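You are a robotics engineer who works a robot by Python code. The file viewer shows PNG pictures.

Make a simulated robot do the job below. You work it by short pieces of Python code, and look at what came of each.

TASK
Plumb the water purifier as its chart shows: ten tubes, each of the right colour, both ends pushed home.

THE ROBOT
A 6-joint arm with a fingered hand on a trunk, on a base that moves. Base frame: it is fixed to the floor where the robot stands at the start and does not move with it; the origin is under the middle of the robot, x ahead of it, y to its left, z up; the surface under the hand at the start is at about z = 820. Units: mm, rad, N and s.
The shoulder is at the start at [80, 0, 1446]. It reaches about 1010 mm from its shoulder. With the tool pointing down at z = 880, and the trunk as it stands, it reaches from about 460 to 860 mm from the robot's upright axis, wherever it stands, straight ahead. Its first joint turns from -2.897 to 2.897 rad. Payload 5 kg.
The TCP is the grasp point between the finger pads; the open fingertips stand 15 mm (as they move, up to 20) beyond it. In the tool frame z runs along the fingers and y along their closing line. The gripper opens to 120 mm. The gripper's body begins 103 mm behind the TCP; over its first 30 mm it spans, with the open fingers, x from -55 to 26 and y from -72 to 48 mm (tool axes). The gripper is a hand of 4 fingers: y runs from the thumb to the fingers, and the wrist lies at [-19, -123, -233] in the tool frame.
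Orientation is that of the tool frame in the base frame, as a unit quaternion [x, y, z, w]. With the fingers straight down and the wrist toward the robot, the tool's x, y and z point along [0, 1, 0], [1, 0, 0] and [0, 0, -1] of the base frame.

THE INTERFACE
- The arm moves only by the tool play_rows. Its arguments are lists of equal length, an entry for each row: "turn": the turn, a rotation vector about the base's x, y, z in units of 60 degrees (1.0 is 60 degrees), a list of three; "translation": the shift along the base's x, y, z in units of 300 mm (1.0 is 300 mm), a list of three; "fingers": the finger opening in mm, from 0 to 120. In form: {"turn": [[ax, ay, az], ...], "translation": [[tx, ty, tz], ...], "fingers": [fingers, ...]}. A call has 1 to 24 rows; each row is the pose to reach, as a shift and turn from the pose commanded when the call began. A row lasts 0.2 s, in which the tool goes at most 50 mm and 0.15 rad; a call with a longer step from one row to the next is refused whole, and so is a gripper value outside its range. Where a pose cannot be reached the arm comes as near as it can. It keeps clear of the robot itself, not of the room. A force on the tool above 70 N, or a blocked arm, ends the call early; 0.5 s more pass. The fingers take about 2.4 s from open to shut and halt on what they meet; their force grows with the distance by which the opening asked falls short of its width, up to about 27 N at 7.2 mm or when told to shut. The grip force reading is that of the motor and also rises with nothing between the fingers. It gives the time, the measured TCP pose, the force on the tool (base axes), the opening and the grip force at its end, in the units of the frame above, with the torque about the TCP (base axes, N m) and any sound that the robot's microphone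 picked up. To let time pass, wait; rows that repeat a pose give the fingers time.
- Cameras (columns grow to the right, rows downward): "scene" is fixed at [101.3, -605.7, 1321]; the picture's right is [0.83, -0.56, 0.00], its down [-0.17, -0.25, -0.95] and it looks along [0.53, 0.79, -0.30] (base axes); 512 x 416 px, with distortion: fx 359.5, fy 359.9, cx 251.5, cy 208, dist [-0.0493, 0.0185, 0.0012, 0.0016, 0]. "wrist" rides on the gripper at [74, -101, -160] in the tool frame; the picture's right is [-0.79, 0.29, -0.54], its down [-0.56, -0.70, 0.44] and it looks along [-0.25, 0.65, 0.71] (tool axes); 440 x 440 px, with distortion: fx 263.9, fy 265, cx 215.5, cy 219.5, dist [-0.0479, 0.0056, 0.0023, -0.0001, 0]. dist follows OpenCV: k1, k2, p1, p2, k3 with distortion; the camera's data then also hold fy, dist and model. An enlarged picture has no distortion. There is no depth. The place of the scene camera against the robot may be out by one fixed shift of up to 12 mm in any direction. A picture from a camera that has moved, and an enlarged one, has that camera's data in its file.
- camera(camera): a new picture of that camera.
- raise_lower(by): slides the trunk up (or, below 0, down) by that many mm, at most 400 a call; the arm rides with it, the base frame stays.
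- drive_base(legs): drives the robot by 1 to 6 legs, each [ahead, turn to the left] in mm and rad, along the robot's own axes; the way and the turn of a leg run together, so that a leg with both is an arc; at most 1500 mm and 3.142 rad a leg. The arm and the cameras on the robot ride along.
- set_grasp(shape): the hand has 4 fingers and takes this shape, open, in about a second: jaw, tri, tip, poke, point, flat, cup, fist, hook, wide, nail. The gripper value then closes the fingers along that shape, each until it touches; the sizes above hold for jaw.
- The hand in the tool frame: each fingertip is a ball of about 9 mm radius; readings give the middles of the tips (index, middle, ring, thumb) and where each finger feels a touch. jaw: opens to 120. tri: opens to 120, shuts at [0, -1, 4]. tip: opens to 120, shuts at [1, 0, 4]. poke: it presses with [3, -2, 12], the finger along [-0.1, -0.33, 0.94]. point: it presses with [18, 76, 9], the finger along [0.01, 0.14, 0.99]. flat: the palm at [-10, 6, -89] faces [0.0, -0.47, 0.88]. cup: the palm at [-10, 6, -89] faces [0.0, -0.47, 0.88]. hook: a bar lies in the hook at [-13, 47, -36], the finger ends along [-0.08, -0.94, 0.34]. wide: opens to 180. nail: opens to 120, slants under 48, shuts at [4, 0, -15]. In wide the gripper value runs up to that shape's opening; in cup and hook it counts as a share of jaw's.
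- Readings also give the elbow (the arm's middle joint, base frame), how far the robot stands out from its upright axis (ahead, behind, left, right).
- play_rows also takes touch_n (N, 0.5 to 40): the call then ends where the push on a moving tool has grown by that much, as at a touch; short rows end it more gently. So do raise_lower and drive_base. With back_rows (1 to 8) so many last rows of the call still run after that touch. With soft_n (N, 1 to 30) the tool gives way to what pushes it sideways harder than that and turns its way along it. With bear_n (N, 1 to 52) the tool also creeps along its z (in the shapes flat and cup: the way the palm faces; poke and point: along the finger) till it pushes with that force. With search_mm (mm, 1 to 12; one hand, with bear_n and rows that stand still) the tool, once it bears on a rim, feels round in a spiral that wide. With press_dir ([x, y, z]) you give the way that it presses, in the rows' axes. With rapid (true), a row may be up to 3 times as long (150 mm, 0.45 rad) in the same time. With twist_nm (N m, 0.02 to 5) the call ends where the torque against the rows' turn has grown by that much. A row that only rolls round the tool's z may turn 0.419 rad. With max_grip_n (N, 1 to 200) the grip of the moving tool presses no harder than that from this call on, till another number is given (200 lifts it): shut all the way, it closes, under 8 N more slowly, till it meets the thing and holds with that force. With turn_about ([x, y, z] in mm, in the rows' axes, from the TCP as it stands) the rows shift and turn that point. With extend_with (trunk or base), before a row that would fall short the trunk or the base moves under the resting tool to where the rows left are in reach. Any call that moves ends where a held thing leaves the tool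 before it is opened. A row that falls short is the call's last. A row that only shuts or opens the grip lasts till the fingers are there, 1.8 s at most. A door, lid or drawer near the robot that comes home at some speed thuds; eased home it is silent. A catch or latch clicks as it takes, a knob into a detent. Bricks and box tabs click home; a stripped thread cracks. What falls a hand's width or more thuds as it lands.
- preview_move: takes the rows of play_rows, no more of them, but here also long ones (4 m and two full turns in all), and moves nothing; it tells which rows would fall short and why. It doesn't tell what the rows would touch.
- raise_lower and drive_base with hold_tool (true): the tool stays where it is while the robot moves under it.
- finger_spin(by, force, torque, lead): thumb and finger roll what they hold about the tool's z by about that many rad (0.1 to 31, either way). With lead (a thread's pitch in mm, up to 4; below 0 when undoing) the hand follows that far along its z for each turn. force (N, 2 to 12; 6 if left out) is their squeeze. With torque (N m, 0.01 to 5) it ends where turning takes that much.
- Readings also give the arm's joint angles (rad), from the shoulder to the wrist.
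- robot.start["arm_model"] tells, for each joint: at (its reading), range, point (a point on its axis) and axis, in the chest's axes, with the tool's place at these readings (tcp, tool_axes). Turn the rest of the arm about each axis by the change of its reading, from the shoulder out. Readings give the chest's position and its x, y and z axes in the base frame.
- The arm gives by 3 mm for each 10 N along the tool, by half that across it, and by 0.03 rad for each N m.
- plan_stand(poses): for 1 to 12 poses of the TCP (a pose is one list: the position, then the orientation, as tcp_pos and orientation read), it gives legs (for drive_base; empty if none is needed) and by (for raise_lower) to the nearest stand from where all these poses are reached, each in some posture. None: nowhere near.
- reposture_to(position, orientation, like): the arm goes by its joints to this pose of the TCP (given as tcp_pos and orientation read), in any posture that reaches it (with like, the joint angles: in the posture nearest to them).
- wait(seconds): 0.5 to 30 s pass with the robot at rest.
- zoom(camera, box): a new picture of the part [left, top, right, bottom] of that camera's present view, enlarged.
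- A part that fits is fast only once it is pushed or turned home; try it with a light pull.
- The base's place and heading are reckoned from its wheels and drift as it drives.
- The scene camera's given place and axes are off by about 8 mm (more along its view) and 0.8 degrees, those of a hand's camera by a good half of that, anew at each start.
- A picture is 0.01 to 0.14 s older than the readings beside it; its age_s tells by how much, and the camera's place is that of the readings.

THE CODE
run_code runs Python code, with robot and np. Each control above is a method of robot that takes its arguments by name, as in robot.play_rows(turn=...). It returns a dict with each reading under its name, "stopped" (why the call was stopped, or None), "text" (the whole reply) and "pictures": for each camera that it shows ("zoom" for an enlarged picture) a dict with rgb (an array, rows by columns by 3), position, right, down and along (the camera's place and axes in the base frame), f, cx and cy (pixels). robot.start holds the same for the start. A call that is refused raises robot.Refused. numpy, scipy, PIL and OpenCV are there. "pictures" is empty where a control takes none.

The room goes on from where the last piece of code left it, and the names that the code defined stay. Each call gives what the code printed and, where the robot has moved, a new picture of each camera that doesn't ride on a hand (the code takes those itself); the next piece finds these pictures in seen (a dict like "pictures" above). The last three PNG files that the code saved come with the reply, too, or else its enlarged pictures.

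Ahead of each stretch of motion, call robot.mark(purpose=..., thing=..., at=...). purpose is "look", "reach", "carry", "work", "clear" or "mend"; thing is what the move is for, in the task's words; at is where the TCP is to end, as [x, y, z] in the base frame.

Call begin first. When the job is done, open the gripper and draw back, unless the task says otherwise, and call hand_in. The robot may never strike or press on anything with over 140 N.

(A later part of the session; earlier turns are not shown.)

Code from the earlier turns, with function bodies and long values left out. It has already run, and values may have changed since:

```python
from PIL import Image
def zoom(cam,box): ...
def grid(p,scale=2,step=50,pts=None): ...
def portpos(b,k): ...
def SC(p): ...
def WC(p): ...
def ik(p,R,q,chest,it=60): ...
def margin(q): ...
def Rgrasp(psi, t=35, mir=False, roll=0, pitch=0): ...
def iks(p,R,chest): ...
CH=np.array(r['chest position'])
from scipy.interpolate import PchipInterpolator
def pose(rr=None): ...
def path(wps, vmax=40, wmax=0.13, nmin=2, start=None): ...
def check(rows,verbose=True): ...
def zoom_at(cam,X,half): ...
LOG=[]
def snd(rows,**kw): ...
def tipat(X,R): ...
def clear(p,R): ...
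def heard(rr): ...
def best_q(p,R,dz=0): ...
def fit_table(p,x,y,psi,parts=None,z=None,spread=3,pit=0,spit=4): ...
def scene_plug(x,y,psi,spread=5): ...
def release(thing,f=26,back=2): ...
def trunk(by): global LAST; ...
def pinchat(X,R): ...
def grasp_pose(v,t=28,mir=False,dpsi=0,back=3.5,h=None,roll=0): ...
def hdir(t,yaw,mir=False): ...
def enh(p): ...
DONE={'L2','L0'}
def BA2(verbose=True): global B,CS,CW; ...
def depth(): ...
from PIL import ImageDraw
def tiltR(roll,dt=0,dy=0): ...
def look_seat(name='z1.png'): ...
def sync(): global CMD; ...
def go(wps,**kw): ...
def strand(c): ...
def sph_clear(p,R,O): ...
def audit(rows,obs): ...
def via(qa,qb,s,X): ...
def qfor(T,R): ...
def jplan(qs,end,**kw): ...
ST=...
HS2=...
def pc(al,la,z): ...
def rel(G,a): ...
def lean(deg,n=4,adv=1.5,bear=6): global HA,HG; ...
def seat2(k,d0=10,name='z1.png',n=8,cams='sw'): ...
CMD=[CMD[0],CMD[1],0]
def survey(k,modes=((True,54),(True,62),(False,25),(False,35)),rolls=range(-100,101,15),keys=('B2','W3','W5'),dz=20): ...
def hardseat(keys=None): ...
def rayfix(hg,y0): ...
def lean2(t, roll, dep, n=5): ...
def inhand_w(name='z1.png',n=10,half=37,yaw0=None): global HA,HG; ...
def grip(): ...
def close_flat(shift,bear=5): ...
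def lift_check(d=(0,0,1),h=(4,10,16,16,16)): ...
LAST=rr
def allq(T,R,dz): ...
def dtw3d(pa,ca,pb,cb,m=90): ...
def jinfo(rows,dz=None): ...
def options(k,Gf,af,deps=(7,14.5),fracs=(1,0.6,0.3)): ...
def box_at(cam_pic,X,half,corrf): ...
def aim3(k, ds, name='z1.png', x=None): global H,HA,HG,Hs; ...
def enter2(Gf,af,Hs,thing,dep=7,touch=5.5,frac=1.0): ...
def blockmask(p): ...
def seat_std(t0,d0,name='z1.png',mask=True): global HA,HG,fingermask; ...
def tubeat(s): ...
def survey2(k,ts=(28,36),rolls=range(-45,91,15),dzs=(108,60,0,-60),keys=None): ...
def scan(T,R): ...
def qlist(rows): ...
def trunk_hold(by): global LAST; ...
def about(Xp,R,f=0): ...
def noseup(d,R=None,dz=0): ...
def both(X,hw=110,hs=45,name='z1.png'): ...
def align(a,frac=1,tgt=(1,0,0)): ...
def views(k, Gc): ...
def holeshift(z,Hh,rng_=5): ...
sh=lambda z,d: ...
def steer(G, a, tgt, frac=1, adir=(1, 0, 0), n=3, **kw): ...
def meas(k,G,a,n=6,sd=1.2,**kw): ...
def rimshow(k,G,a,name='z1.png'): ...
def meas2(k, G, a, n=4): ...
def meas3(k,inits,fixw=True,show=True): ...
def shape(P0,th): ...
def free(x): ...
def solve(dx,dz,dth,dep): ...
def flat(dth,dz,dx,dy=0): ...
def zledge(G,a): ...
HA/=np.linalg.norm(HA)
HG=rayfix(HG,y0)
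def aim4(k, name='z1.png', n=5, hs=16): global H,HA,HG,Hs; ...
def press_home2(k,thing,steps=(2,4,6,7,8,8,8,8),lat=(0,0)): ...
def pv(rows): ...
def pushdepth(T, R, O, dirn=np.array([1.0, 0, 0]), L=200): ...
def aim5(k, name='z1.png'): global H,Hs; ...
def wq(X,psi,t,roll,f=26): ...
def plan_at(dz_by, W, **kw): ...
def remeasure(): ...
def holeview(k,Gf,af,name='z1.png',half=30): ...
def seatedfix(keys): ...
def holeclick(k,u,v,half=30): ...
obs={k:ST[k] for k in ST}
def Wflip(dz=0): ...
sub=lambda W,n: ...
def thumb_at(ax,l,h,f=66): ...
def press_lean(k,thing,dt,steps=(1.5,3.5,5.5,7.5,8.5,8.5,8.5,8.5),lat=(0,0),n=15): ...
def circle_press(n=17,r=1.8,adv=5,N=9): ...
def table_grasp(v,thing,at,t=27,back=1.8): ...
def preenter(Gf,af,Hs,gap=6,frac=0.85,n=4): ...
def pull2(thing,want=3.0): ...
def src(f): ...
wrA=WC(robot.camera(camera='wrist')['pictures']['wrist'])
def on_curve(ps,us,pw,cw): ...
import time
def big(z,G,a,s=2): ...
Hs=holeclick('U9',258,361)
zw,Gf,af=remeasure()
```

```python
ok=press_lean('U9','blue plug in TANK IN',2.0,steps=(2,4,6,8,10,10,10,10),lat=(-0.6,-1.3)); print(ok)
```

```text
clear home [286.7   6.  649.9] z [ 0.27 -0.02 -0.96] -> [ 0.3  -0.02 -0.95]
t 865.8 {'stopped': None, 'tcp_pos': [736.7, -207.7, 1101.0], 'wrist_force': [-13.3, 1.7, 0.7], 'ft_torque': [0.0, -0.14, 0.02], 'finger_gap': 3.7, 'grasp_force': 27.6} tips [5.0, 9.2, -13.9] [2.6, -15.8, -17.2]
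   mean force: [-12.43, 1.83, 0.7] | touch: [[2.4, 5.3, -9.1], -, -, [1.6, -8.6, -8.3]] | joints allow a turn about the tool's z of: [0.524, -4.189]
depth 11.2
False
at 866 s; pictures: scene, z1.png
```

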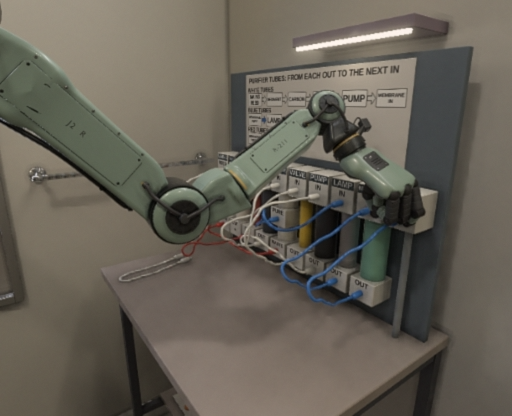

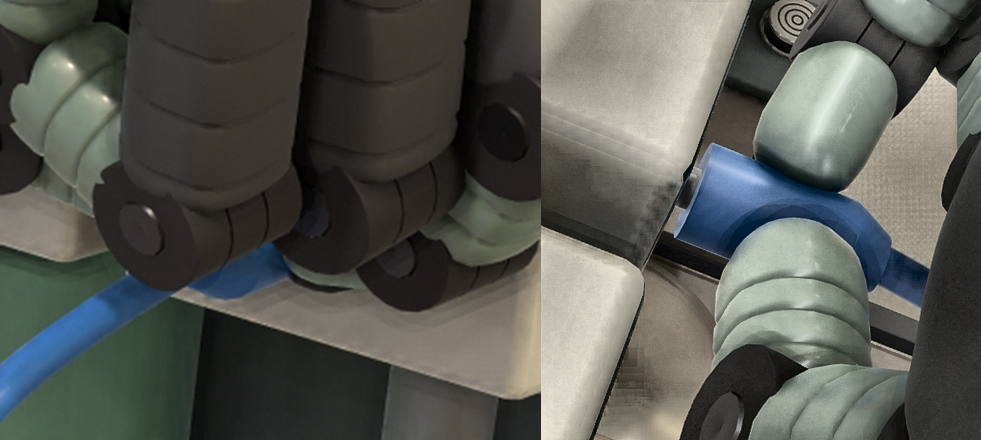

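```python
rr=snd([(CMD[0]+[dx,0.5,0.2],CMD[1],0) for dx in (2,4,5.5,6,6,6)],bear_n=18,press_dir=[1,0,0]); print('depth %.1f'%depth())
if heard(rr):
    pull2('blue plug in TANK IN'); DONE.add('U9')
look_seat()
```

```text
t 867.2 {'stopped': None, 'tcp_pos': [742.3, -206.4, 1101.5], 'wrist_force': [-15.3, 2.0, 1.2], 'ft_torque': [-0.01, -0.17, -0.03], 'finger_gap': 3.7, 'grasp_force': 27.5} tips [5.0, 9.2, -13.9] [1.0, -16.0, -16.6]
   mean force: [-16.07, 1.6, 0.67] | touch: [[2.7, 4.8, -8.3], -, -, [0.7, -8.6, -9.0]] | joints allow a turn about the tool's z of: [0.698, -3.84] | heard: snap
depth 16.8
pull 3.8 N, hand moved -1.6
at 868 s; pictures: scene, z1.png
```

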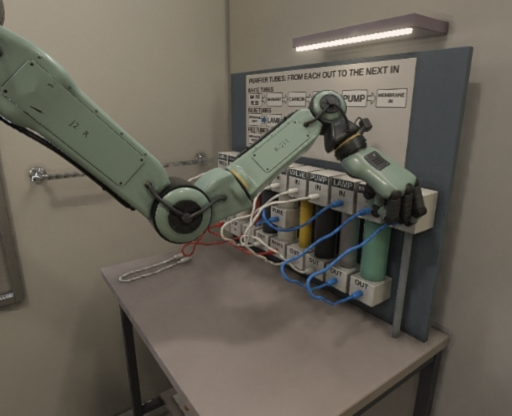

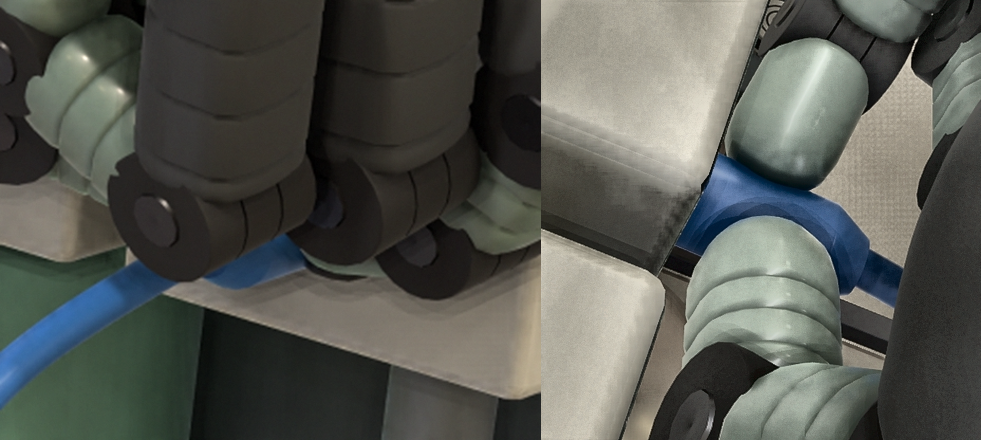

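```python
obs['seat']=hardseat(); print(sorted(DONE))
vR,s1,zp=scene_plug(570,445,10); vL,s2,zp2=scene_plug(565,485,10)
vR2,s1=fit_table(WC(wrA) if 'right' not in wrA else wrA,*vR[:3]); vL2,s2=fit_table(wrA,*vL[:3]); print(vR2,s1,vL2,s2)
survey2('L1',ts=(14,20,27),rolls=(-45,-30,-20,-10,0,15,30,45,60,68,75),dzs=(17,-60,-140,-220,-300),keys=['R1','R2','W2','W3'])
zs=SC(zoom('scene',[110,160,270,290])); grid(dict(rgb=enh(zs)),2,50).save('z1.png')
```

```text
['L0', 'L2', 'L3', 'L4', 'L5', 'L6', 'L7', 'L8', 'M4', 'U0', 'U1', 'U2', 'U4', 'U5', 'U6', 'U7', 'U8', 'U9']
scene plug [566.87 444.54  10.18   0.62] score 0.83
scene plug [560.18 482.55   9.88   0.79] score 0.83
[568.08 445.64  10.25  -2.87] 0.9509953663740078 [561.71 484.18   9.42  -0.31] 0.960030667765685
L1 14 15 [ 79. -29.  93.] seat -5(20) R1 10(3) W2 -20(16) [(-300, 0.16, -0.1)]
L1 14 30 [ 69. -29. 155.] seat -9(3) R1 -0(3) W2 -37(16) [(-60, 0.34, 0.37), (-140, 0.34, 0.18), (-220, 0.17, 0.02), (-300, 0.04, -0.11)]
L1 14 45 [ 59. -13. 217.] seat -14(26) R1 -6(26) R2 -19(16) W2 3(16) [(17, 0.37, 0.66), (-60, 0.57, 0.43), (-140, 0.36, 0.24), (-220, 0.2, 0.07), (-300, 0.06, -0.07)]
L1 14 60 [ 44. -28. 247.] seat -9(4) R1 -11(22) R2 -40(16) [(17, 0.62, 0.77), (-60, 0.66, 0.55), (-140, 0.46, 0.36), (-220, 0.29, 0.19), (-300, 0.15, 0.04)]
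L1 14 68 [ 37. -17. 253.] seat -7(4) R1 -8(12) R2 -19(16) [(17, 0.65, 0.84), (-60, 0.72, 0.63), (-140, 0.53, 0.44), (-220, 0.36, 0.27), (-300, 0.22, 0.12)]
L1 14 75 [ 30. -16. 258.] seat -2(30) R1 -6(12) R2 -2(16) [(17, 0.62, 0.91), (-60, 0.79, 0.71), (-140, 0.59, 0.52), (-220, 0.43, 0.35), (-300, 0.29, 0.2)]
L1 20 15 [ 77. -11.  91.] seat -9(18) R1 8(3) W2 -23(16) [(-220, 0.23, 0.04), (-300, 0.1, -0.08)]
L1 20 30 [ 68. -10. 151.] seat -8(3) R1 -3(3) W2 -35(16) [(-60, 0.56, 0.4), (-140, 0.35, 0.21), (-220, 0.19, 0.05), (-300, 0.06, -0.08)]
L1 20 45 [ 59.  -9. 211.] seat -9(26) R1 -11(26) R2 -8(16) W2 -1(16) [(17, 0.56, 0.57), (-60, 0.6, 0.47), (-140, 0.39, 0.28), (-220, 0.22, 0.11), (-300, 0.08, -0.04)]
L1 20 60 [ 44.  -9. 247.] seat -5(4) R1 -8(22) R2 -42(16) [(17, 0.72, 0.65), (-60, 0.67, 0.6), (-140, 0.49, 0.4), (-220, 0.32, 0.23), (-300, 0.17, 0.07)]
L1 20 68 [ 36.  -8. 253.] seat -3(4) R1 -11(12) R2 -30(16) [(17, 0.76, 0.71), (-60, 0.71, 0.64), (-140, 0.57, 0.49), (-220, 0.4, 0.31), (-300, 0.25, 0.15)]
L1 20 75 [ 30.  -1. 258.] seat 2(30) R1 -9(12) R2 -15(16) [(17, 0.75, 0.79), (-60, 0.76, 0.68), (-140, 0.64, 0.57), (-220, 0.47, 0.4), (-300, 0.32, 0.24)]
L1 27 15 [71.  9. 88.] seat -8(18) R1 6(3) W2 -27(16) [(-140, 0.41, 0.22), (-220, 0.23, 0.07), (-300, 0.1, -0.04)]
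L1 27 30 [ 63.  10. 144.] seat -5(3) R1 -6(3) W2 -33(16) [(-60, 0.46, 0.44), (-140, 0.38, 0.25), (-220, 0.22, 0.09), (-300, 0.09, -0.04)]
L1 27 45 [ 55.  10. 202.] seat -2(26) R1 -12(26) R2 8(16) W2 -7(16) [(17, 0.46, 0.44), (-60, 0.5, 0.47), (-140, 0.43, 0.33), (-220, 0.26, 0.16), (-300, 0.12, 0.01)]
L1 27 60 [ 43.  10. 247.] seat 2(4) R1 -12(12) R2 -26(16) [(17, 0.56, 0.5), (-60, 0.54, 0.48), (-140, 0.52, 0.46), (-220, 0.37, 0.27), (-300, 0.21, 0.11)]
L1 27 68 [ 36.  10. 252.] seat 4(4) R1 -15(12) R2 -34(16) [(17, 0.63, 0.55), (-60, 0.57, 0.5), (-140, 0.52, 0.46), (-220, 0.44, 0.36), (-300, 0.28, 0.19)]
L1 27 75 [ 30.  10. 257.] seat 9(30) R1 -11(12) R2 -27(16) [(17, 0.71, 0.62), (-60, 0.61, 0.53), (-140, 0.53, 0.47), (-220, 0.47, 0.41), (-300, 0.36, 0.27)]
at 868 s; pictures: z1.png
```

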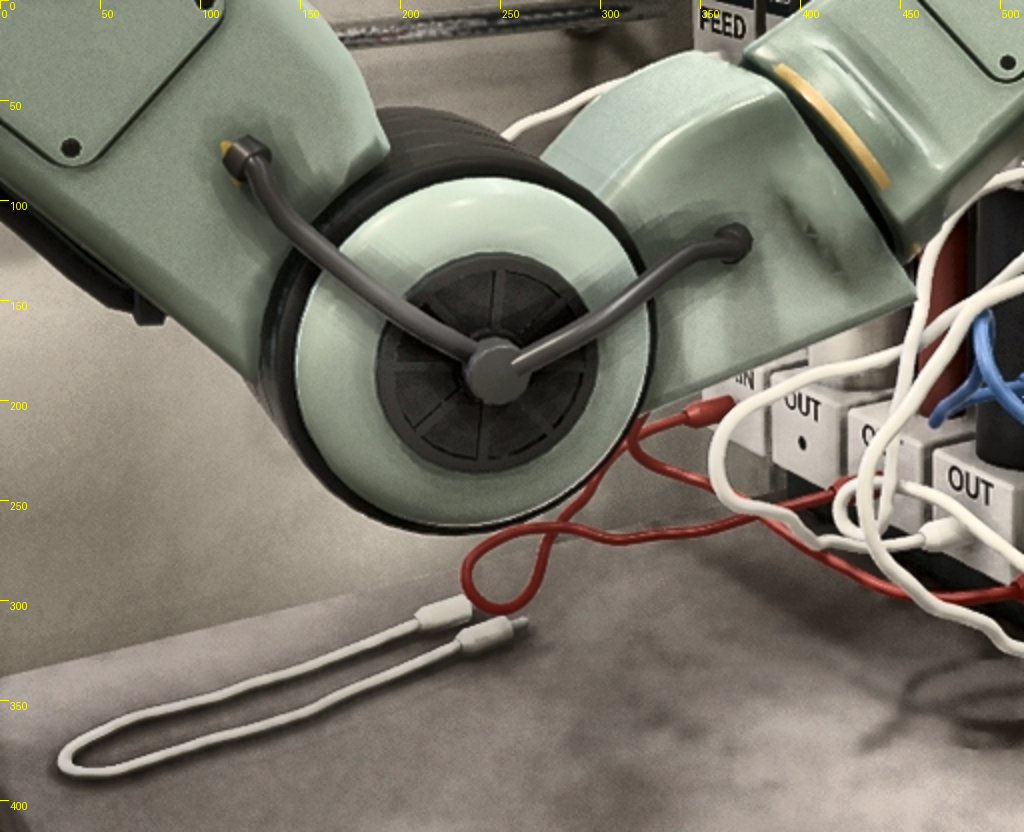

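```python
print(robot.start['arm_model']); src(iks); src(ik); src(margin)
H1=portpos(B,'L1'); S=hardseat()
for t in (14,20,27):
  for roll in (-35,-25,-18,-10,0,8,22):
    R=Rgrasp(0,t,False,roll); T=pinchat(H1-[19,0,0],R)
    so=['%s %.0f(%d)'%(kk,*sph_clear(T,R,ST[kk])) for kk in ('R1','R2','W2') if sph_clear(T,R,ST[kk])[0]<15]
    res=[]
    for dy in (0,80,160,240):
        best=max([(b[1],dz) for dz in (100,40,-20,-80,-140,-200,-260) for b in [best_q(T-[0,dy,0],R,dz)] if b] or [(None,None)]); res.append((dy,)+best)
    print(t,roll,np.round(clear(T,R)),'seat %.0f(%d)'%sph_clear(T,R,S),*so,res)
```

```text
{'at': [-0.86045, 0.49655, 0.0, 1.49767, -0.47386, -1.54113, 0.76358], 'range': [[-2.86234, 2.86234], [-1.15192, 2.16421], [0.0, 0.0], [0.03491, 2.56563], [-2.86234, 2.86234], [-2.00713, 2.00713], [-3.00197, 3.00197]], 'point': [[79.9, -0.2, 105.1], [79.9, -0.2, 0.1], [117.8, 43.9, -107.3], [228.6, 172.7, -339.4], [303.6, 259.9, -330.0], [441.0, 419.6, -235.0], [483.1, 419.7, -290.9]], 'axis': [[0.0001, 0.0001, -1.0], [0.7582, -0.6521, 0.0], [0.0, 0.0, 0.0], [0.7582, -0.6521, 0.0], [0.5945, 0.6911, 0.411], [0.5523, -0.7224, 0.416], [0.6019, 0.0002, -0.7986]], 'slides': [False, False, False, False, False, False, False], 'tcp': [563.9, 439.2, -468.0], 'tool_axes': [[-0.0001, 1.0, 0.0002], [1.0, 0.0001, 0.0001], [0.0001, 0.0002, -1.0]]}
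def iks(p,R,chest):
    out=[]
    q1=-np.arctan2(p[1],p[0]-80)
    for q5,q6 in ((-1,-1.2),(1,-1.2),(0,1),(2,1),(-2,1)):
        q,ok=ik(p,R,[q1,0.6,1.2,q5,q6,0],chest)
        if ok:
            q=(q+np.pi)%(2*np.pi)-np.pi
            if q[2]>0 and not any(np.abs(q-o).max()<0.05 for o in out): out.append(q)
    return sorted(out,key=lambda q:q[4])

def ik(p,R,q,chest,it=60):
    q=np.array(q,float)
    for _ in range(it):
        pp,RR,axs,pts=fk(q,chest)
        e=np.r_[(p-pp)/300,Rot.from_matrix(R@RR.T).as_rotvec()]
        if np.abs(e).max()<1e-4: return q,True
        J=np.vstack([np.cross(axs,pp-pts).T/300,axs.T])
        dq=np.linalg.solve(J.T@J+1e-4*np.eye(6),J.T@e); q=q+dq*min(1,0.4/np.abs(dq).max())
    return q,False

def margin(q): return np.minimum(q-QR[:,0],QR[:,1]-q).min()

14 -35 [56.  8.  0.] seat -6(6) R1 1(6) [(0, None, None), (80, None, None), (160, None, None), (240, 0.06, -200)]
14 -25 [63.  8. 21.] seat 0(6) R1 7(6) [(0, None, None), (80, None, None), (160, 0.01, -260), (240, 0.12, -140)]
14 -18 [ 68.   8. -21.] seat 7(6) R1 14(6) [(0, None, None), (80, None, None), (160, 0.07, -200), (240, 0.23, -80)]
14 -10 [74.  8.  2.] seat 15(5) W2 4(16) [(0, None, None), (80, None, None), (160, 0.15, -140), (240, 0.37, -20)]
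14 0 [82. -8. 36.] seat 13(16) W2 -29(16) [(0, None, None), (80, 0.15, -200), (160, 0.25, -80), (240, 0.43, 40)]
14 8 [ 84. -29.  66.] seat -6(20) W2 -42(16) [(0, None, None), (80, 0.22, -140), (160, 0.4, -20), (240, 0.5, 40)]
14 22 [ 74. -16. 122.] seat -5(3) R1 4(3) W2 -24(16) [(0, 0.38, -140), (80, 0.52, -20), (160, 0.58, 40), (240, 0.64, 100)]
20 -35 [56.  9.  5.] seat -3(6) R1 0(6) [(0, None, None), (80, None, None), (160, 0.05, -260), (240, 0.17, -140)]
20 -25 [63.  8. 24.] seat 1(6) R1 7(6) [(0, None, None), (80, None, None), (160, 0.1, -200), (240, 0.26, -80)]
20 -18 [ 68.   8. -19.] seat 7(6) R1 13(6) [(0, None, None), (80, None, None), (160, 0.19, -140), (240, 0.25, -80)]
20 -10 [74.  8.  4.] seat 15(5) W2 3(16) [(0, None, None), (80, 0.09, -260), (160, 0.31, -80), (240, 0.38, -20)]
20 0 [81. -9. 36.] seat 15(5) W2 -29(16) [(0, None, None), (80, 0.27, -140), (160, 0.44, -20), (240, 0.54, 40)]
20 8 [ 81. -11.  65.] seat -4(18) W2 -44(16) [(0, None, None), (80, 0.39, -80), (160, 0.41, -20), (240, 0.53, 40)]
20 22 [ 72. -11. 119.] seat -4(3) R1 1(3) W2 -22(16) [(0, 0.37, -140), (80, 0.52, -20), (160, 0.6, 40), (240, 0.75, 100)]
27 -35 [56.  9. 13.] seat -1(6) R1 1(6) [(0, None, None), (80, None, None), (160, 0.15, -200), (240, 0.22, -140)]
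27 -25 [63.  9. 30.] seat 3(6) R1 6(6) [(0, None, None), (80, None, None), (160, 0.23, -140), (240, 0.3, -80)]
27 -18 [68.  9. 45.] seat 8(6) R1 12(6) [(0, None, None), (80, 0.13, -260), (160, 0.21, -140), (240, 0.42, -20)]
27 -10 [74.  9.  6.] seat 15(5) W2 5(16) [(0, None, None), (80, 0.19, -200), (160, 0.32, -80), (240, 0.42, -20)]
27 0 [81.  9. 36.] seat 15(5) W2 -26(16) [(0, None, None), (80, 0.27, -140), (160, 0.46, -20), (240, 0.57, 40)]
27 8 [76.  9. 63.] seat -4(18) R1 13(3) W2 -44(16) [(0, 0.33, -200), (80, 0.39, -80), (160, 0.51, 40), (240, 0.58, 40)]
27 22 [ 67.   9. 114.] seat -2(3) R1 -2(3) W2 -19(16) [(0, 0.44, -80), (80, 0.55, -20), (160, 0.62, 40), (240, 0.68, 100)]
at 868 s; pictures: none, as the robot has not moved
```

```python
HGs,HAs=HG.copy(),HA.copy()
HG=np.array([3,-1,-8.8])
for t in (18,22,26):
  HA=hdir(t,0,False)
  for roll in (12,15,18,21,24,28):
    R=tiltR(roll); T=tipat(H1+[14.5,0,0],R); C=T+HS2[:,:3]@R.T
    d=(np.linalg.norm(C[:,None]-S[None,:,:3],axis=2)-S[None,:,3]-HS2[:,3:4]).min(1)
    print(t,roll,np.round(clear(T,R)),[(int(i),round(float(d[i]),1)) for i in np.argsort(d)[:3]],{k:x for k,x in scan(T,R).items() if k!='seat'},[(dz,b[1]) for dz in (17,-30,-80,-140) for b in [best_q(T,R,dz)] if b])
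HG,HA=HGs,HAs
print(ST['R1'][::4,:3].round().tolist())
U=np.array([350,408.])
for dth in (0,-5,-8,-11,-15,-20):
    th=np.radians(10+dth); x,y=U+221*np.array([np.cos(th),np.sin(th)]); vv=np.array([x,y,10+dth,0])
    T,R=grasp_pose(vv,t=27,back=1.8); C=T+HS2[:,:3]@R.T; d=(np.linalg.norm(C[:,None]-ST['R1'][None,:,:3],axis=2)-3-HS2[:,3:4]).min(1)
    print(vv.round(),scan(T,R),[(int(i),round(float(d[i]),1)) for i in np.argsort(d)[:3]],[(dz,b[1]) for dz in (60,17,-40,-80) for b in [best_q(T,R,dz)] if b])
```

```text
18 12 [ 86. -19.  83.] [(18, -10.9), (20, -6.3), (3, 10.1)] {'R1': '17(11)', 'W2': '-28(16)'} []
18 15 [ 84. -19.  95.] [(18, -2.9), (20, 1.7), (3, 6.3)] {'R1': '14(3)', 'W2': '-18(16)'} []
18 18 [ 82. -19. 107.] [(3, 2.6), (18, 7.6), (20, 12.0)] {'R1': '11(3)', 'W2': '-15(15)'} [(-140, 0.36)]
18 21 [ 80. -16. 119.] [(3, -1.0), (2, 16.1), (18, 18.4)] {'R1': '7(3)', 'W2': '-20(16)'} [(-140, 0.37)]
18 24 [ 78. -18. 132.] [(3, -4.6), (18, 14.8), (16, 15.3)] {'R1': '4(3)', 'W2': '-27(16)'} [(-80, 0.38), (-140, 0.35)]
18 28 [ 75. -18. 148.] [(3, -9.0), (18, 3.5), (20, 8.7)] {'R1': '1(3)', 'W2': '-32(16)'} [(-80, 0.5), (-140, 0.33)]
22 12 [83. -6. 81.] [(18, -14.8), (20, -0.3), (3, 9.9)] {'R1': '16(3)', 'W2': '-30(16)'} []
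22 15 [81. -6. 93.] [(18, -4.1), (20, 6.2), (3, 6.3)] {'R1': '12(3)', 'W2': '-20(16)'} [(-140, 0.34)]
22 18 [ 79.  -6. 105.] [(3, 2.7), (18, 7.1), (20, 15.6)] {'R1': '9(3)', 'W2': '-15(15)'} [(-140, 0.38)]
22 21 [ 77.  -6. 117.] [(3, -0.8), (2, 16.2), (18, 18.3)] {'R1': '5(3)', 'W2': '-20(15)'} [(-80, 0.36), (-140, 0.36)]
22 24 [ 75.  -5. 129.] [(3, -4.2), (18, 14.1), (2, 16.2)] {'R1': '2(3)', 'W2': '-25(16)'} [(-80, 0.52), (-140, 0.35)]
22 28 [ 73.  -5. 145.] [(3, -8.1), (18, 2.7), (26, 12.1)] {'R1': '-1(3)', 'W2': '-30(16)'} [(-30, 0.39), (-80, 0.5), (-140, 0.34)]
26 12 [80.  6. 80.] [(18, -14.7), (3, 9.9), (20, 10.4)] {'R1': '14(3)', 'W2': '-32(16)'} [(-140, 0.29)]
26 15 [78.  6. 91.] [(18, -4.0), (3, 6.4), (20, 14.4)] {'R1': '11(3)', 'W2': '-23(16)'} [(-140, 0.39)]
26 18 [ 76.   6. 102.] [(3, 2.9), (18, 7.2), (2, 16.6)] {'R1': '7(3)', 'W2': '-15(15)'} [(-80, 0.28), (-140, 0.37)]
26 21 [ 74.   7. 114.] [(3, -0.3), (2, 16.3), (18, 18.4)] {'R1': '4(3)', 'W2': '-19(15)'} [(-80, 0.46), (-140, 0.36)]
26 24 [ 72.   7. 126.] [(3, -3.3), (18, 14.1), (2, 16.3)] {'R1': '0(3)', 'W2': '-24(16)'} [(-80, 0.49), (-140, 0.36)]
26 28 [ 70.   7. 141.] [(3, -7.2), (18, 2.8), (26, 12.6)] {'R1': '-4(3)', 'W2': '-29(16)'} [(-30, 0.44), (-80, 0.51), (-140, 0.36)]
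[[715.0, 492.0, 906.0], [696.0, 490.0, 904.0], [677.0, 488.0, 897.0], [660.0, 483.0, 888.0], [644.0, 474.0, 880.0], [629.0, 463.0, 875.0], [613.0, 451.0, 870.0], [600.0, 437.0, 865.0], [587.0, 423.0, 859.0], [570.0, 412.0, 857.0], [554.0, 406.0, 866.0], [552.0, 409.0, 885.0], [569.0, 414.0, 895.0], [587.0, 408.0, 897.0], [603.0, 396.0, 895.0], [618.0, 383.0, 894.0], [635.0, 371.0, 895.0], [652.0, 361.0, 897.0], [669.0, 352.0, 901.0], [688.0, 346.0, 904.0], [707.0, 341.0, 907.0]]
[568. 446.  10.   0.] {'R1': '2(4)'} [(4, 1.8), (26, 1.9), (24, 2.9)] [(-80, 0.36)]
[570. 427.   5.   0.] {'R1': '11(24)'} [(24, 10.6), (4, 13.3), (2, 13.4)] [(-80, 0.32)]
[571. 416.   2.   0.] {'R1': '14(8)'} [(8, 14.5), (30, 15.3), (24, 18.8)] [(-80, 0.29)]
[571. 404.  -1.   0.] {'R1': '14(8)'} [(8, 14.4), (1, 16.6), (30, 18.4)] [(-80, 0.26)]
[570. 389.  -5.   0.] {'R1': '13(1)'} [(1, 12.9), (5, 14.6), (7, 15.4)] [(-80, 0.22)]
[568. 370. -10.   0.] {'R1': '-1(6)', 'W2': '26(17)'} [(6, -1.0), (7, -0.1), (5, 8.4)] [(-80, 0.17)]
at 868 s; pictures: none, as the robot has not moved
```

```python
dat=[]
for l in LOG:
    r=l[0]
    if r.get('shape')=='nail' and r['finger_gap']>24 and 'fingertips' in r: dat.append(np.r_[r['finger_gap'],np.ravel(r['fingertips']),r['time']])
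dat=np.array(dat); dat=dat[np.argsort(dat[:,0])]
for d in dat[dat[:,0]>29]: print(d.round(0).astype(int).tolist())
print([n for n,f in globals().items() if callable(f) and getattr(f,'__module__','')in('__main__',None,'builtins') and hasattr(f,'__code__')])
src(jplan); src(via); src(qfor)
```

```text
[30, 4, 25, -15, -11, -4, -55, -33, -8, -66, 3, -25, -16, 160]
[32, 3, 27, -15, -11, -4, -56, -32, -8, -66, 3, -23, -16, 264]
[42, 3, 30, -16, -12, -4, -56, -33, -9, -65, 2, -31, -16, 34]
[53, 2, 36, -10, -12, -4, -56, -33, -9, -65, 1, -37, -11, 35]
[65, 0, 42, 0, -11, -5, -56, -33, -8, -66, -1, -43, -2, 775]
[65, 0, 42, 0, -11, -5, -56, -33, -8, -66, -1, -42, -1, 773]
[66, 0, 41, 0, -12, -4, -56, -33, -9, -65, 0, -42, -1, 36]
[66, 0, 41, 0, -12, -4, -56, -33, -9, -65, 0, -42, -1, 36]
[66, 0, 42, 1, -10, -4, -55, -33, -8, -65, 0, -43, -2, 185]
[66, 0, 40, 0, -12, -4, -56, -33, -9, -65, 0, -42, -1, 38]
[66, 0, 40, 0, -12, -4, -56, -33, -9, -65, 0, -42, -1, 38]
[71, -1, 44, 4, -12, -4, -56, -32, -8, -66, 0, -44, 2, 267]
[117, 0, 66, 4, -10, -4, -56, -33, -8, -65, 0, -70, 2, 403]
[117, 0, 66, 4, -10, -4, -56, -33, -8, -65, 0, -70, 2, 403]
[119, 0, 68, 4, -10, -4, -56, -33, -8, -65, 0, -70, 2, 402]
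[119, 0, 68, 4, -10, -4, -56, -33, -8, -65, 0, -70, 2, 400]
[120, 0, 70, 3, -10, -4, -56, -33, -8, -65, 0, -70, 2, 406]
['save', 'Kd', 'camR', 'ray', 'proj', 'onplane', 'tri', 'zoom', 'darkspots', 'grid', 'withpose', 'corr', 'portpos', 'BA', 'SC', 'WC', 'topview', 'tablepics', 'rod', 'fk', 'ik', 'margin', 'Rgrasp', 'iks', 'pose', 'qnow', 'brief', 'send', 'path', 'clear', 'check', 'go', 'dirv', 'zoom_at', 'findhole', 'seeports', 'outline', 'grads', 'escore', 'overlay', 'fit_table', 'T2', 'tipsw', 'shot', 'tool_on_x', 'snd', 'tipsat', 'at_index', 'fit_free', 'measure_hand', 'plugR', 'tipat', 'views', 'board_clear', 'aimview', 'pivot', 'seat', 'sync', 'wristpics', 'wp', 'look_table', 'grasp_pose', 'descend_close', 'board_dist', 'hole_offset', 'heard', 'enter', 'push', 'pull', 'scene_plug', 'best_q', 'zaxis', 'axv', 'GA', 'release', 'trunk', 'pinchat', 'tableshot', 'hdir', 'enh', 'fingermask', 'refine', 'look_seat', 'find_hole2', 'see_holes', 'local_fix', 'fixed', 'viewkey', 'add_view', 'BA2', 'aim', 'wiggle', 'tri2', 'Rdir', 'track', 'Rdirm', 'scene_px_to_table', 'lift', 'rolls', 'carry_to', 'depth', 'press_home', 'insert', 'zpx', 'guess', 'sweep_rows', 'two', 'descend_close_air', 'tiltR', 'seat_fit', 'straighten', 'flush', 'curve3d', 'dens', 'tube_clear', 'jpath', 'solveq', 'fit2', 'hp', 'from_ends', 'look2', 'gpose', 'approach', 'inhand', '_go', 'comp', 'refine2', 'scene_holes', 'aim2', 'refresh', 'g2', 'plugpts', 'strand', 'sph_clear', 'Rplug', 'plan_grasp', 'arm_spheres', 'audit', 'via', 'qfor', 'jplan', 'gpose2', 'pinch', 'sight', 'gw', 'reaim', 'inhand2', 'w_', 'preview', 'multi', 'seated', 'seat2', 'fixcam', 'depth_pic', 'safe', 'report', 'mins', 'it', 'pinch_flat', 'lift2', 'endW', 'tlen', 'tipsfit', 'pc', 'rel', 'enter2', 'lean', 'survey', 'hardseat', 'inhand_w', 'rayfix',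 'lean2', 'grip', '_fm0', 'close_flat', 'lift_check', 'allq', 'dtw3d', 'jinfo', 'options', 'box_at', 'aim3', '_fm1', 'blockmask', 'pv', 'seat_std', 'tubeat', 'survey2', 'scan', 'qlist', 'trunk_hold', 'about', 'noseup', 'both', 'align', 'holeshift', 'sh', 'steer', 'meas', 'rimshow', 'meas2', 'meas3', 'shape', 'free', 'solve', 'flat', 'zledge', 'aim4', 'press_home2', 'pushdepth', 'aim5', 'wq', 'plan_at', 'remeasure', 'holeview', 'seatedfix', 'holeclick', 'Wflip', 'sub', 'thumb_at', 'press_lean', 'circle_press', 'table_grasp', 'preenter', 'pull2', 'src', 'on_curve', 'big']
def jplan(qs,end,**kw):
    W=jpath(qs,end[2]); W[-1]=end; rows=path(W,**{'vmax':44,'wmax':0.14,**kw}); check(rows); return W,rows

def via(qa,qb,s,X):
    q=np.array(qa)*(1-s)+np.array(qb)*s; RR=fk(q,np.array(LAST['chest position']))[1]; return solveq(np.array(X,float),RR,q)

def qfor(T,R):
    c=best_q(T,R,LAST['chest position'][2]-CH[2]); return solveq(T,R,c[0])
at 868 s; pictures: none, as the robot has not moved
```

```python
class Rod2:
    # planar rod held at one plug; lengths in mm; K = EI/(mu*w)
    def __init__(s,pts,K,mp,N=30,rest=None):
        pts=np.array(pts,float); d=np.r_[0,np.cumsum(np.linalg.norm(np.diff(pts,axis=0),axis=1))]; c=PchipInterpolator(d,pts)(np.linspace(0,d[-1],400)); d=np.r_[0,np.cumsum(np.linalg.norm(np.diff(c,axis=0),axis=1))]
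        X=np.c_[np.interp(np.linspace(0,d[-1],N+1),d,c[:,0]),np.interp(np.linspace(0,d[-1],N+1),d,c[:,1])]; s.l=np.linalg.norm(np.diff(X,axis=0),axis=1).mean()
        s.th=np.unwrap(np.arctan2(*np.diff(X,axis=0).T[::-1])); s.k0=np.diff(s.th).copy(); s.N=N; s.K=K; s.mp=mp; s.b=X[0]
        if rest is not None:
            tot=s.k0.sum(); w=np.exp(-0.5*((np.arange(N-1)-(N-2)/2)/(N/7))**2); s.k0=s.k0+w/w.sum()*(np.sign(tot)*np.radians(rest)-tot)
        s.X=s.pos(s.th,s.b)
    def pos(s,th,b): return b+np.vstack([[0,0],np.cumsum(s.l*np.c_[np.cos(th),np.sin(th)],axis=0)])
    def step(s,b,psi,h,edge=None,fr=None):
        th=s.th.copy(); t0=np.radians(psi)+np.pi; th[0]=t0+2*np.pi*np.round((th[0]-t0)/2/np.pi); N=s.N; sa=np.arange(N+1)*s.l
        air=min(225,(72*max(h,0.1)*1.2e6)**0.25*0.75); f=np.where(sa>air,s.l,0.); i0=np.argmax(sa>air); f[i0]+=air*0.35; f[-1]+=s.mp
        if fr is not None: f=fr(s,f)
        D=np.diff(np.eye(N),axis=0); kb=s.K/s.l*np.r_[3,np.ones(N-3),3]; Hb=D.T@(kb[:,None]*D); T=np.tril(np.ones((N+1,N)),-1)
        X=s.pos(th,b)
        for it in range(40):
            X=s.pos(th,b); dX=X-s.X; w=f/np.sqrt((dX**2).sum(1)+(1.0 if it<2 else 0.02)**2)
            Jx=-T*s.l*np.sin(th); Jy=T*s.l*np.cos(th)
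            g=D.T@(kb*(np.diff(th)-s.k0))+Jx.T@(w*dX[:,0])+Jy.T@(w*dX[:,1]); Hh=Hb+Jx.T@(w[:,None]*Jx)+Jy.T@(w[:,None]*Jy)
            d=-np.linalg.solve(Hh[1:,1:],g[1:]); th[1:]+=d
            if np.abs(d).max()<1e-4 and it>4: break
        s.th=th; s.b=np.array(b); s.X=s.pos(th,b)
    def run(s,wps,ds=4,**kw):
        wps=np.array(wps,float); d=np.r_[0,np.cumsum(np.maximum(np.linalg.norm(np.diff(wps[:,:2],axis=0),axis=1),np.abs(np.diff(wps[:,3]))*1.5)+1e-3)]; ip=PchipInterpolator(d,wps); out=[]
        for u in np.linspace(0,d[-1],int(d[-1]/ds)+2)[1:]:
            x,y,z,psi=ip(u); s.step(np.array([x,y]),psi,z-827,**kw); out.append(s.X.copy())
        return out
    def state(s): return np.r_[s.X[s.N//2],s.X[-1],np.degrees(s.th[-1])%360].round()
B1pts=[(535,344),(500,287),(460,222),(430,170),(410,158),(391,172),(400,215),(410,260),(428,300),(452,380)]
wB=[(535,344,827,56),(533,346,851,60),(520,290,866,34),(497,150,878,-4),(495,0,888,-20),(530,-135,900,-26),(625,-150,907,-15),(703,-125,908,-6)]
res=[]
for K in (1e6,2e6,4e6,8e6,16e6):
  for mp in (30,100):
    for rest in (180,150):
        r=Rod2(B1pts,K,mp,rest=rest); r.run(wB); a=r.state(); r.run([wB[-1],(738,-126,909,0)]); print('%.0e'%K,mp,rest,a,r.state())
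print('seen',[505,-160,582,55,72],[535,-170,585,45,82], r.l*r.N)
```

```text
1e+06 30 180 [479. -65. 450. 163. 108.] [511. -77. 457. 146. 116.]
1e+06 30 150 [481. -58. 442. 169. 110.] [513. -70. 449. 151. 118.]
1e+06 100 180 [485. -47. 449. 180. 110.] [517. -59. 456. 163. 118.]
1e+06 100 150 [487. -41. 446. 185. 111.] [519. -53. 452. 167. 119.]
2e+06 30 180 [ 473. -101.  481.  129.   98.] [ 507. -113.  489.  115.  106.]
2e+06 30 150 [474. -91. 464. 139. 103.] [ 507. -103.  472.  124.  111.]
2e+06 100 180 [475. -85. 465. 145. 105.] [508. -97. 473. 130. 113.]
2e+06 100 150 [477. -75. 456. 154. 107.] [510. -87. 463. 138. 115.]
4e+06 30 180 [ 473. -133.  526.   90.   85.] [ 509. -146.  543.   81.   90.]
4e+06 30 150 [ 472. -121.  496.  108.   93.] [ 507. -133.  507.   97.  100.]
4e+06 100 180 [ 473. -123.  493.  105.   96.] [ 507. -136.  504.   94.  103.]
4e+06 100 150 [ 472. -111.  474.  119.  101.] [ 507. -123.  484.  106.  108.]
8e+06 30 180 [ 475. -123.  671.  -13.   29.] [ 510. -130.  700.  -10.   32.]
8e+06 30 150 [ 474. -140.  537.   80.   81.] [ 509. -149.  568.   72.   82.]
8e+06 100 180 [ 476. -153.  545.   65.   80.] [ 512. -162.  572.   58.   82.]
8e+06 100 150 [ 473. -136.  503.   92.   92.] [ 509. -149.  522.   80.   97.]
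2e+07 30 180 [480. -93. 702. -92. 357.] [ 514. -103.  736.  -84.    2.]
2e+07 30 150 [ 474. -123.  634.   39.   47.] [ 509. -132.  654.   43.   53.]
2e+07 100 180 [ 478. -104.  696.  -62.    9.] [ 512. -113.  729.  -60.   12.]
2e+07 100 150 [ 475. -141.  576.   64.   68.] [ 509. -149.  598.   62.   73.]
seen [505, -160, 582, 55, 72] [535, -170, 585, 45, 82] 468.5257329518162
at 868 s; pictures: none, as the robot has not moved
```

```python
W1pts=[(568,446),(520,434),(470,420),(420,411),(370,405),(348,422),(365,449),(410,455),(470,465),(520,476),(562,484)]
PAR=[(8e6,100,180),(8e6,30,150),(1.6e7,100,160),(5e6,60,180)]
def simW(wps,draw=None):
    out=[]
    for K,mp,rest in PAR:
        r=Rod2(W1pts,K,mp,rest=rest); tr=r.run([(568,446,827,10),(571,409,827,0)]+wps); out.append((r.state().astype(int).tolist(),int(min(x[:,0].min() for x in tr))))
        if draw is not None and K==8e6 and mp==100: draw.append(tr)
    return out
SCN={'direct':[(545,405,840,3),(505,385,880,10),(580,380,935,8),(660,400,925,0),(738,413,909,0)],
 'h40':[(545,400,840,5),(505,350,870,35),(560,360,930,45),(650,385,930,25),(738,413,909,0)],
 'h70':[(545,400,840,5),(500,330,860,45),(520,320,900,70),(590,370,930,55),(660,395,930,25),(738,413,909,0)],
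 'far':[(545,400,840,5),(495,300,855,40),(480,230,865,75),(530,320,920,70),(600,375,935,50),(665,398,930,25),(738,413,909,0)],
 'far0':[(545,400,840,5),(495,300,855,0),(490,220,865,0),(530,320,920,10),(600,375,935,10),(665,398,930,5),(738,413,909,0)]}
dr=[]
for n,w in SCN.items(): print(n,simW(w,dr))
def drawsim(dr,name='z1.png'):
    ims=[]
    for tr in dr:
        im=Image.new('RGB',(400,380),'gray'); d=ImageDraw.Draw(im); f=lambda X:[((700-y)*0.55,(800-x)*0.55+20) for x,y in X]
        d.line(f([(750,540),(315,540),(315,0)]),fill='black'); d.line(f([(750,540),(750,0)]),fill='black'); d.line(f(ST['R1'][:,:2]),fill='red',width=2); d.line(f(ST['R2'][:,:2]),fill='darkred')
        for i,X in enumerate(tr[::12]): d.line(f(X),fill=(150+i*5,150+i*5,255))
        d.line(f(tr[-1]),fill='white',width=3); ims.append(np.array(im))
    while len(ims)%3: ims.append(0*ims[0])
    Image.fromarray(np.vstack([np.hstack(ims[i:i+3]) for i in range(0,len(ims),3)])).save(name)
drawsim(dr)
```

```text
direct [([516, 369, 649, 551, 51], 297), ([516, 362, 550, 587, 83], 297), ([513, 382, 628, 577, 59], 287), ([519, 357, 622, 557, 60], 303)]
h40 [([539, 314, 554, 539, 86], 292), ([538, 314, 475, 533, 108], 291), ([519, 357, 599, 568, 69], 292), ([548, 301, 528, 526, 95], 297)]
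h70 [([546, 303, 511, 527, 101], 290), ([543, 308, 459, 519, 115], 288), ([519, 358, 595, 570, 70], 291), ([561, 285, 471, 493, 115], 292)]
far [([554, 294, 477, 507, 113], 284), ([545, 304, 456, 513, 116], 283), ([519, 356, 594, 570, 71], 287), ([576, 272, 415, 432, 141], 284)]
far0 [([516, 370, 670, 532, 42], 279), ([522, 346, 514, 573, 94], 279), ([514, 377, 627, 573, 59], 270), ([521, 350, 633, 544, 56], 290)]
at 868 s; pictures: z1.png
```

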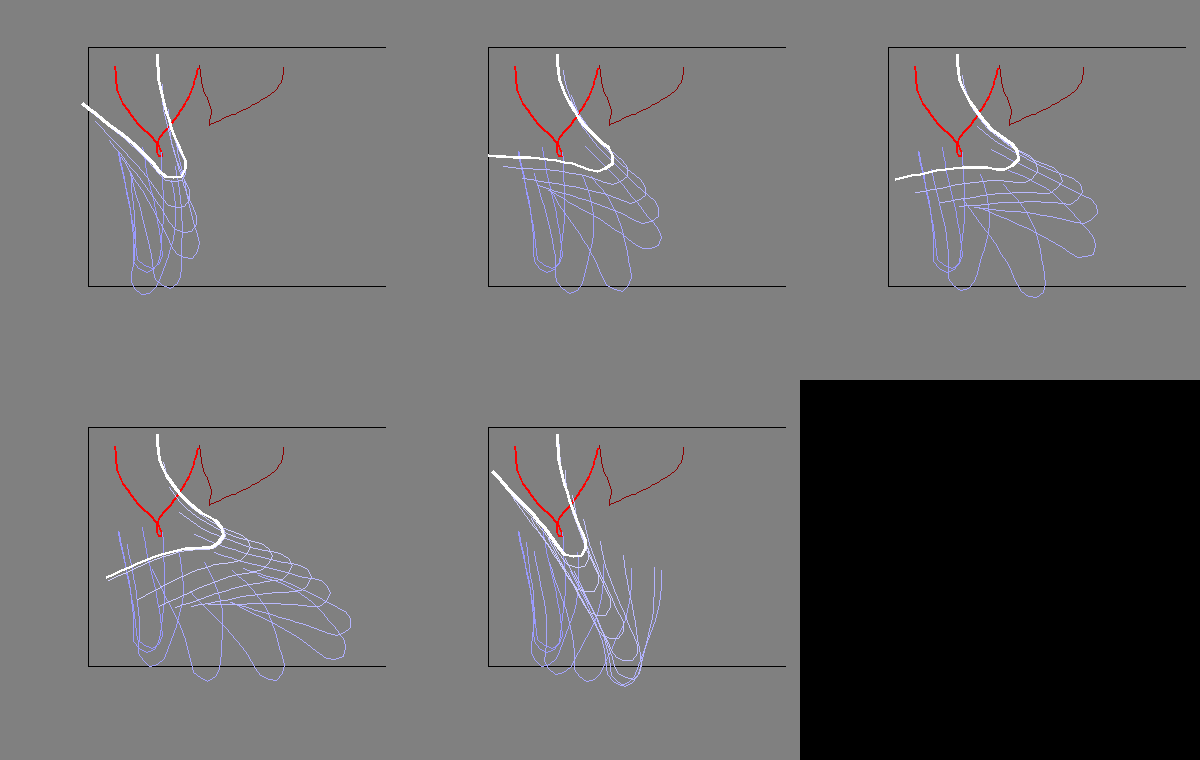

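```python
ST['B1']=obs['B1']=strand([[721,-126,909],[670,-130,905],[610,-150,930],[570,-165,965],[555,-175,995],[575,-190,1025],[630,-200,1065],[680,-204,1095],[721,-204,1109]])
TH66=np.array([0,-42.3,-1.])
def thumbpose(X,psi,t=27,f=66): R=Rgrasp(psi,t,False,0); return (np.array(X,float)-R@TH66,R,f)
DZ=-140
land=thumbpose((505,452,868),12)
p0,R0_=pose(); up=(land[0]+[0,0,-DZ],land[1],66)
W=[(p0+R0_@[0,0,-24],R0_,26),(np.array([690,-200,1150.]),Rgrasp(3,28,False,0),28),(np.array([600,-140,1160.]),Rgrasp(10,40,False,0),34),(np.array([540,60,1140.]),Rgrasp(24,42,False,0),45),(np.array([495,270,1060.]),Rgrasp(24,36,False,0),58),up]
rows=path(W,start=[p0,R0_,26]); check(rows); audit(rows,obs); print(pv(rows)); qlist(rows)
for z in (0,-40,-80,-120,-140): print(z,scan(up[0]+[0,0,z],up[1]))
for w in (land,thumbpose((556,463,833),10),thumbpose((562,425,833),4)): print(w[0].round(),scan(w[0],w[1]),np.round(clear(w[0],w[1])),best_q(w[0],w[1],17+DZ))
```

```text
rows 22 ik True joint margin -0.00 max dq 0.22 q [-1.05  0.55  1.34 -0.83 -2.01  2.25] clear table/board/wall [194.   8.  66.]
audit (mm,row,part) {'B2': (77, 11, 0), 'W3': (97, 15, 0), 'W5': (135, 13, 0), 'R1': (127, 21, 0), 'R2': (107, 20, 2), 'W2': (21, 21, 1), 'W4': (71, 11, 0), 'seat': (14, 0, 1), 'B3': (34, 0, 5), 'B1': (24, 0, 8)} forearm low 1051
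every row is in reach
[ 737. -207. 1117.] [ 0.14  0.65  1.56 -0.63 -1.76  1.29] 0.24
[ 720. -205. 1137.] [ 0.15  0.6   1.7  -0.6  -1.78  1.25] 0.23
[ 689. -200. 1150.] [ 0.18  0.48  1.92 -0.53 -1.75  1.23] 0.25
[ 654. -185. 1156.] [ 0.18  0.38  2.1  -0.48 -1.75  1.22] 0.26
[ 619. -161. 1159.] [ 0.17  0.26  2.26 -0.45 -1.72  1.23] 0.28
[ 596. -134. 1160.] [ 0.13  0.17  2.37 -0.43 -1.69  1.25] 0.2
[ 581. -102. 1159.] [ 0.07  0.12  2.42 -0.44 -1.7   1.26] 0.14
[ 569.  -65. 1156.] [-0.02  0.08  2.47 -0.47 -1.7   1.29] 0.1
[ 559.  -25. 1152.] [-0.13  0.04  2.49 -0.52 -1.7   1.33] 0.08
[ 550.   15. 1147.] [-0.25  0.01  2.5  -0.57 -1.7   1.39] 0.07
[ 542.   54. 1141.] [-0.37 -0.01  2.5  -0.62 -1.7   1.44] 0.07
[ 532.   90. 1134.] [-0.49 -0.01  2.47 -0.71 -1.74  1.5 ] 0.1
[ 522.  125. 1122.] [-0.62  0.01  2.42 -0.78 -1.78  1.58] 0.15
[ 512.  161. 1108.] [-0.73  0.02  2.36 -0.85 -1.82  1.65] 0.19
[ 504.  196. 1092.] [-0.82  0.05  2.28 -0.89 -1.85  1.73] 0.16
[ 498.  231. 1076.] [-0.9   0.08  2.19 -0.91 -1.87  1.8 ] 0.14
[ 495.  267. 1061.] [-0.96  0.13  2.08 -0.92 -1.89  1.87] 0.12
[ 496.  303. 1048.] [-1.    0.22  1.94 -0.93 -1.94  1.95] 0.07
[ 500.  339. 1034.] [-1.03  0.32  1.77 -0.92 -1.98  2.04] 0.02
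[ 506.  375. 1021.] [-1.05  0.43  1.57 -0.88 -2.01  2.14] 0.0
[ 511.  399. 1012.] [-1.05  0.51  1.42 -0.85 -2.01  2.21] -0.0
[ 514.  411. 1007.] [-1.05  0.55  1.34 -0.83 -2.01  2.25] 0.0
0 {'W2': '21(1)'}
-40 {}
-80 {}
-120 {}
-140 {'R1': '28(0)'}
[514. 411. 867.] {'R1': '28(0)'} [ 54. 223.  66.] ([-1.05, 0.55, 1.34, -0.83, -2.01, 2.25], 0.0)
[564. 421. 832.] {'R1': '2(0)'} [ 19. 177. 111.] ([-0.99, 0.66, 1.04, -0.78, -1.86, 2.38], 0.15)
[565. 383. 832.] {'R1': '-1(1)', 'W2': '18(18)'} [ 19. 180. 135.] ([-0.95, 0.62, 1.11, -0.78, -1.93, 2.4], 0.08)
at 868 s; pictures: scene
```

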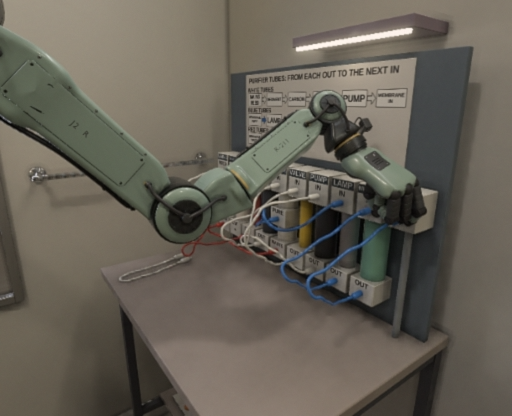

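```python
HGs,HAs=HG.copy(),HA.copy(); HG=np.array([3,-1,-8.8])
for t in (20,23,26,29):
    HA=hdir(t,0,False); R=tiltR(18); T=tipat(H1+[17,0,0],R); print(t,[(dz,b[0][2],b[1]) for dz in (-70,-85,-100,-115,-130) for b in [best_q(T,R,dz)] if b])
HG,HA=HGs,HAs
HS26=HS2.copy(); HS66=HS2.copy(); HS66[0]=[0,42,0,9.5]; HS66[1]=[0,-42.3,-1,9.5]; HS66[2]=[4,55,-20,11]; HS66[3]=[7,63,-50,12]; HS66[5]=[2,-56,-22,12]; HS66[6]=[3,-56,-55,14]
HS66[[8,9,10,11,23]]=[[-11,-4,-56,10],[-13,20,-45,10],[-33,-8,-66,10],[-36,35,-38,11],[-36,18,-45,11]]
def scan66(T,R):
    global HS2
    HS2=HS66; o=scan(T,R); HS2=HS26; return o
for dz in (-85,-100):
  for X,psi in (((505,452,868),28),((535,459,845),24),((556,463,833),20),((562,425,833),14)):
    w=thumbpose(X,psi); print(dz,w[0].round(),scan66(w[0],w[1]),best_q(w[0],w[1],dz))
  T,R=grasp_pose(np.array([571,409,2,0]),t=27,back=1.8); print(best_q(T,R,dz),best_q(T+[0,0,19],R,dz),best_q(T+[-30,-5,19],R,dz),scan(T+[0,0,19],R))
```

```text
20 [(-130, 0.39, 0.35)]
23 [(-100, 0.3, 0.26), (-115, 0.43, 0.4), (-130, 0.51, 0.42)]
26 [(-85, 0.31, 0.27), (-100, 0.45, 0.41), (-115, 0.53, 0.46), (-130, 0.59, 0.41)]
29 [(-85, 0.43, 0.4), (-100, 0.53, 0.44), (-115, 0.59, 0.45), (-130, 0.65, 0.41)]
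-85 [525. 415. 867.] {'R1': '17(0)'} ([-1.03, 0.43, 1.43, -0.8, -1.77, 2.07], 0.23)
-85 [553. 421. 844.] {'R1': '13(9)'} ([-1.0, 0.51, 1.23, -0.79, -1.72, 2.18], 0.29)
-85 [571. 423. 832.] {'R1': '1(9)'} ([-0.98, 0.58, 1.07, -0.78, -1.69, 2.28], 0.31)
-85 [573. 384. 832.] {'R1': '11(6)', 'W2': '16(18)'} ([-0.94, 0.54, 1.14, -0.78, -1.76, 2.31], 0.25)
([-0.97, 0.76, 0.69, -0.72, -1.75, 2.64], 0.26) ([-0.97, 0.74, 0.78, -0.73, -1.81, 2.59], 0.2) ([-1.0, 0.66, 0.93, -0.74, -1.88, 2.57], 0.12) {'R1': '-1(8)'}
-100 [525. 415. 867.] {'R1': '17(0)'} ([-1.03, 0.44, 1.46, -0.81, -1.8, 2.04], 0.2)
-100 [553. 421. 844.] {'R1': '13(9)'} ([-1.0, 0.51, 1.27, -0.79, -1.75, 2.15], 0.26)
-100 [571. 423. 832.] {'R1': '1(9)'} ([-0.98, 0.58, 1.12, -0.79, -1.72, 2.25], 0.28)
-100 [573. 384. 832.] {'R1': '11(6)', 'W2': '16(18)'} ([-0.94, 0.54, 1.18, -0.79, -1.79, 2.27], 0.21)
([-0.97, 0.75, 0.76, -0.73, -1.79, 2.6], 0.21) ([-0.97, 0.74, 0.84, -0.74, -1.84, 2.55], 0.16) ([-1.0, 0.66, 0.98, -0.75, -1.92, 2.53], 0.09) {'R1': '-1(8)'}
at 868 s; pictures: none, as the robot has not moved
```

```python
DZ=-112
land=thumbpose((505,452,868),28); up=(land[0]+[0,0,-DZ],land[1],66)
def Wtr(p0,R0_): return [(p0+R0_@[0,0,-24],R0_,26),(np.array([690,-200,1150.]),Rgrasp(3,28,False,0),28),(np.array([610,-140,1160.]),Rgrasp(10,38,False,0),34),(np.array([560,60,1145.]),Rgrasp(26,38,False,0),45),(np.array([508,270,1050.]),Rgrasp(34,33,False,0),58),up]
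p0,R0_=pose(); rows=path(Wtr(p0,R0_),start=[p0,R0_,26]); assert check(rows); audit(rows,obs); s_=pv(rows); print(s_); assert 'every row' in s_
print([scan66(up[0]+[0,0,z],up[1]) for z in (0,-30,-60,-112)])
release('blue plug in TANK IN'); time.sleep(0.5); sync()
robot.mark(purpose='reach',thing='last white tube, first plug',at=[571,409,815])
go(Wtr(CMD[0].copy(),CMD[1].copy())); print(LAST['wrist_force'])
wrB=WC(robot.camera(camera='wrist')['pictures']['wrist'])
trunk(DZ); print(pose()[0]-land[0], LAST['chest position'][2]-CH[2], LAST['fingertips'])
zw=WC(zoom_at('wrist',np.array([562,462,828.]),60)); Image.fromarray(enh(zw)).resize((880,880),Image.BICUBIC).save('z1.png')
Image.fromarray(enh(zoom_at('scene',portpos(B,'U9')-[14,0,0],24))).save('z2.png')
```

```text
rows 22 ik True joint margin 0.12 max dq 0.22 q [-1.03  0.43  1.45 -0.8  -1.79  2.05] clear table/board/wall [166.   8. 105.]
audit (mm,row,part) {'B2': (66, 10, 0), 'W3': (80, 15, 2), 'W5': (117, 13, 0), 'R1': (95, 21, 0), 'R2': (79, 21, 3), 'W2': (35, 21, 1), 'W4': (60, 10, 0), 'seat': (14, 0, 1), 'B3': (34, 0, 5), 'B1': (24, 0, 8)} forearm low 1048
every row is in reach
[{}, {}, {}, {'R1': '17(0)'}]
rows 22 ik True joint margin 0.12 max dq 0.22 q [-1.03  0.44  1.44 -0.8  -1.79  2.05] clear table/board/wall [166.   8. 105.]
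t 874.1 {'stopped': None, 'tcp_pos': [525.4, 415.0, 979.8], 'wrist_force': [0.3, 0.1, -0.6], 'ft_torque': [-0.03, 0.02, 0.01], 'finger_gap': 65.4, 'grasp_force': 0.0} tips [-0.1, 42.0, 0.1] [0.3, -43.2, -1.0]
   joints allow a turn about the tool's z of: [0.524, -4.189]
settled by [-0.06  1.7  -0.71]
[0.3, 0.1, -0.6]
t 876.0 {'stopped': None, 'tcp_pos': [525.4, 415.2, 868.2], 'wrist_force': [0.5, 0.1, -0.2], 'ft_torque': [-0.02, -0.02, 0.0], 'finger_gap': 65.4, 'grasp_force': 0.1} tips [-0.1, 42.0, 0.1] [0.3, -43.2, -1.0]
[0.6  2.06 0.89] -94.29999999999995 [[-0.1, 42.0, 0.1], [-10.9, -3.8, -55.5], [-33.1, -8.1, -64.7], [0.3, -43.2, -1.0]]
at 876 s; pictures: scene, z1.png, z2.png
```

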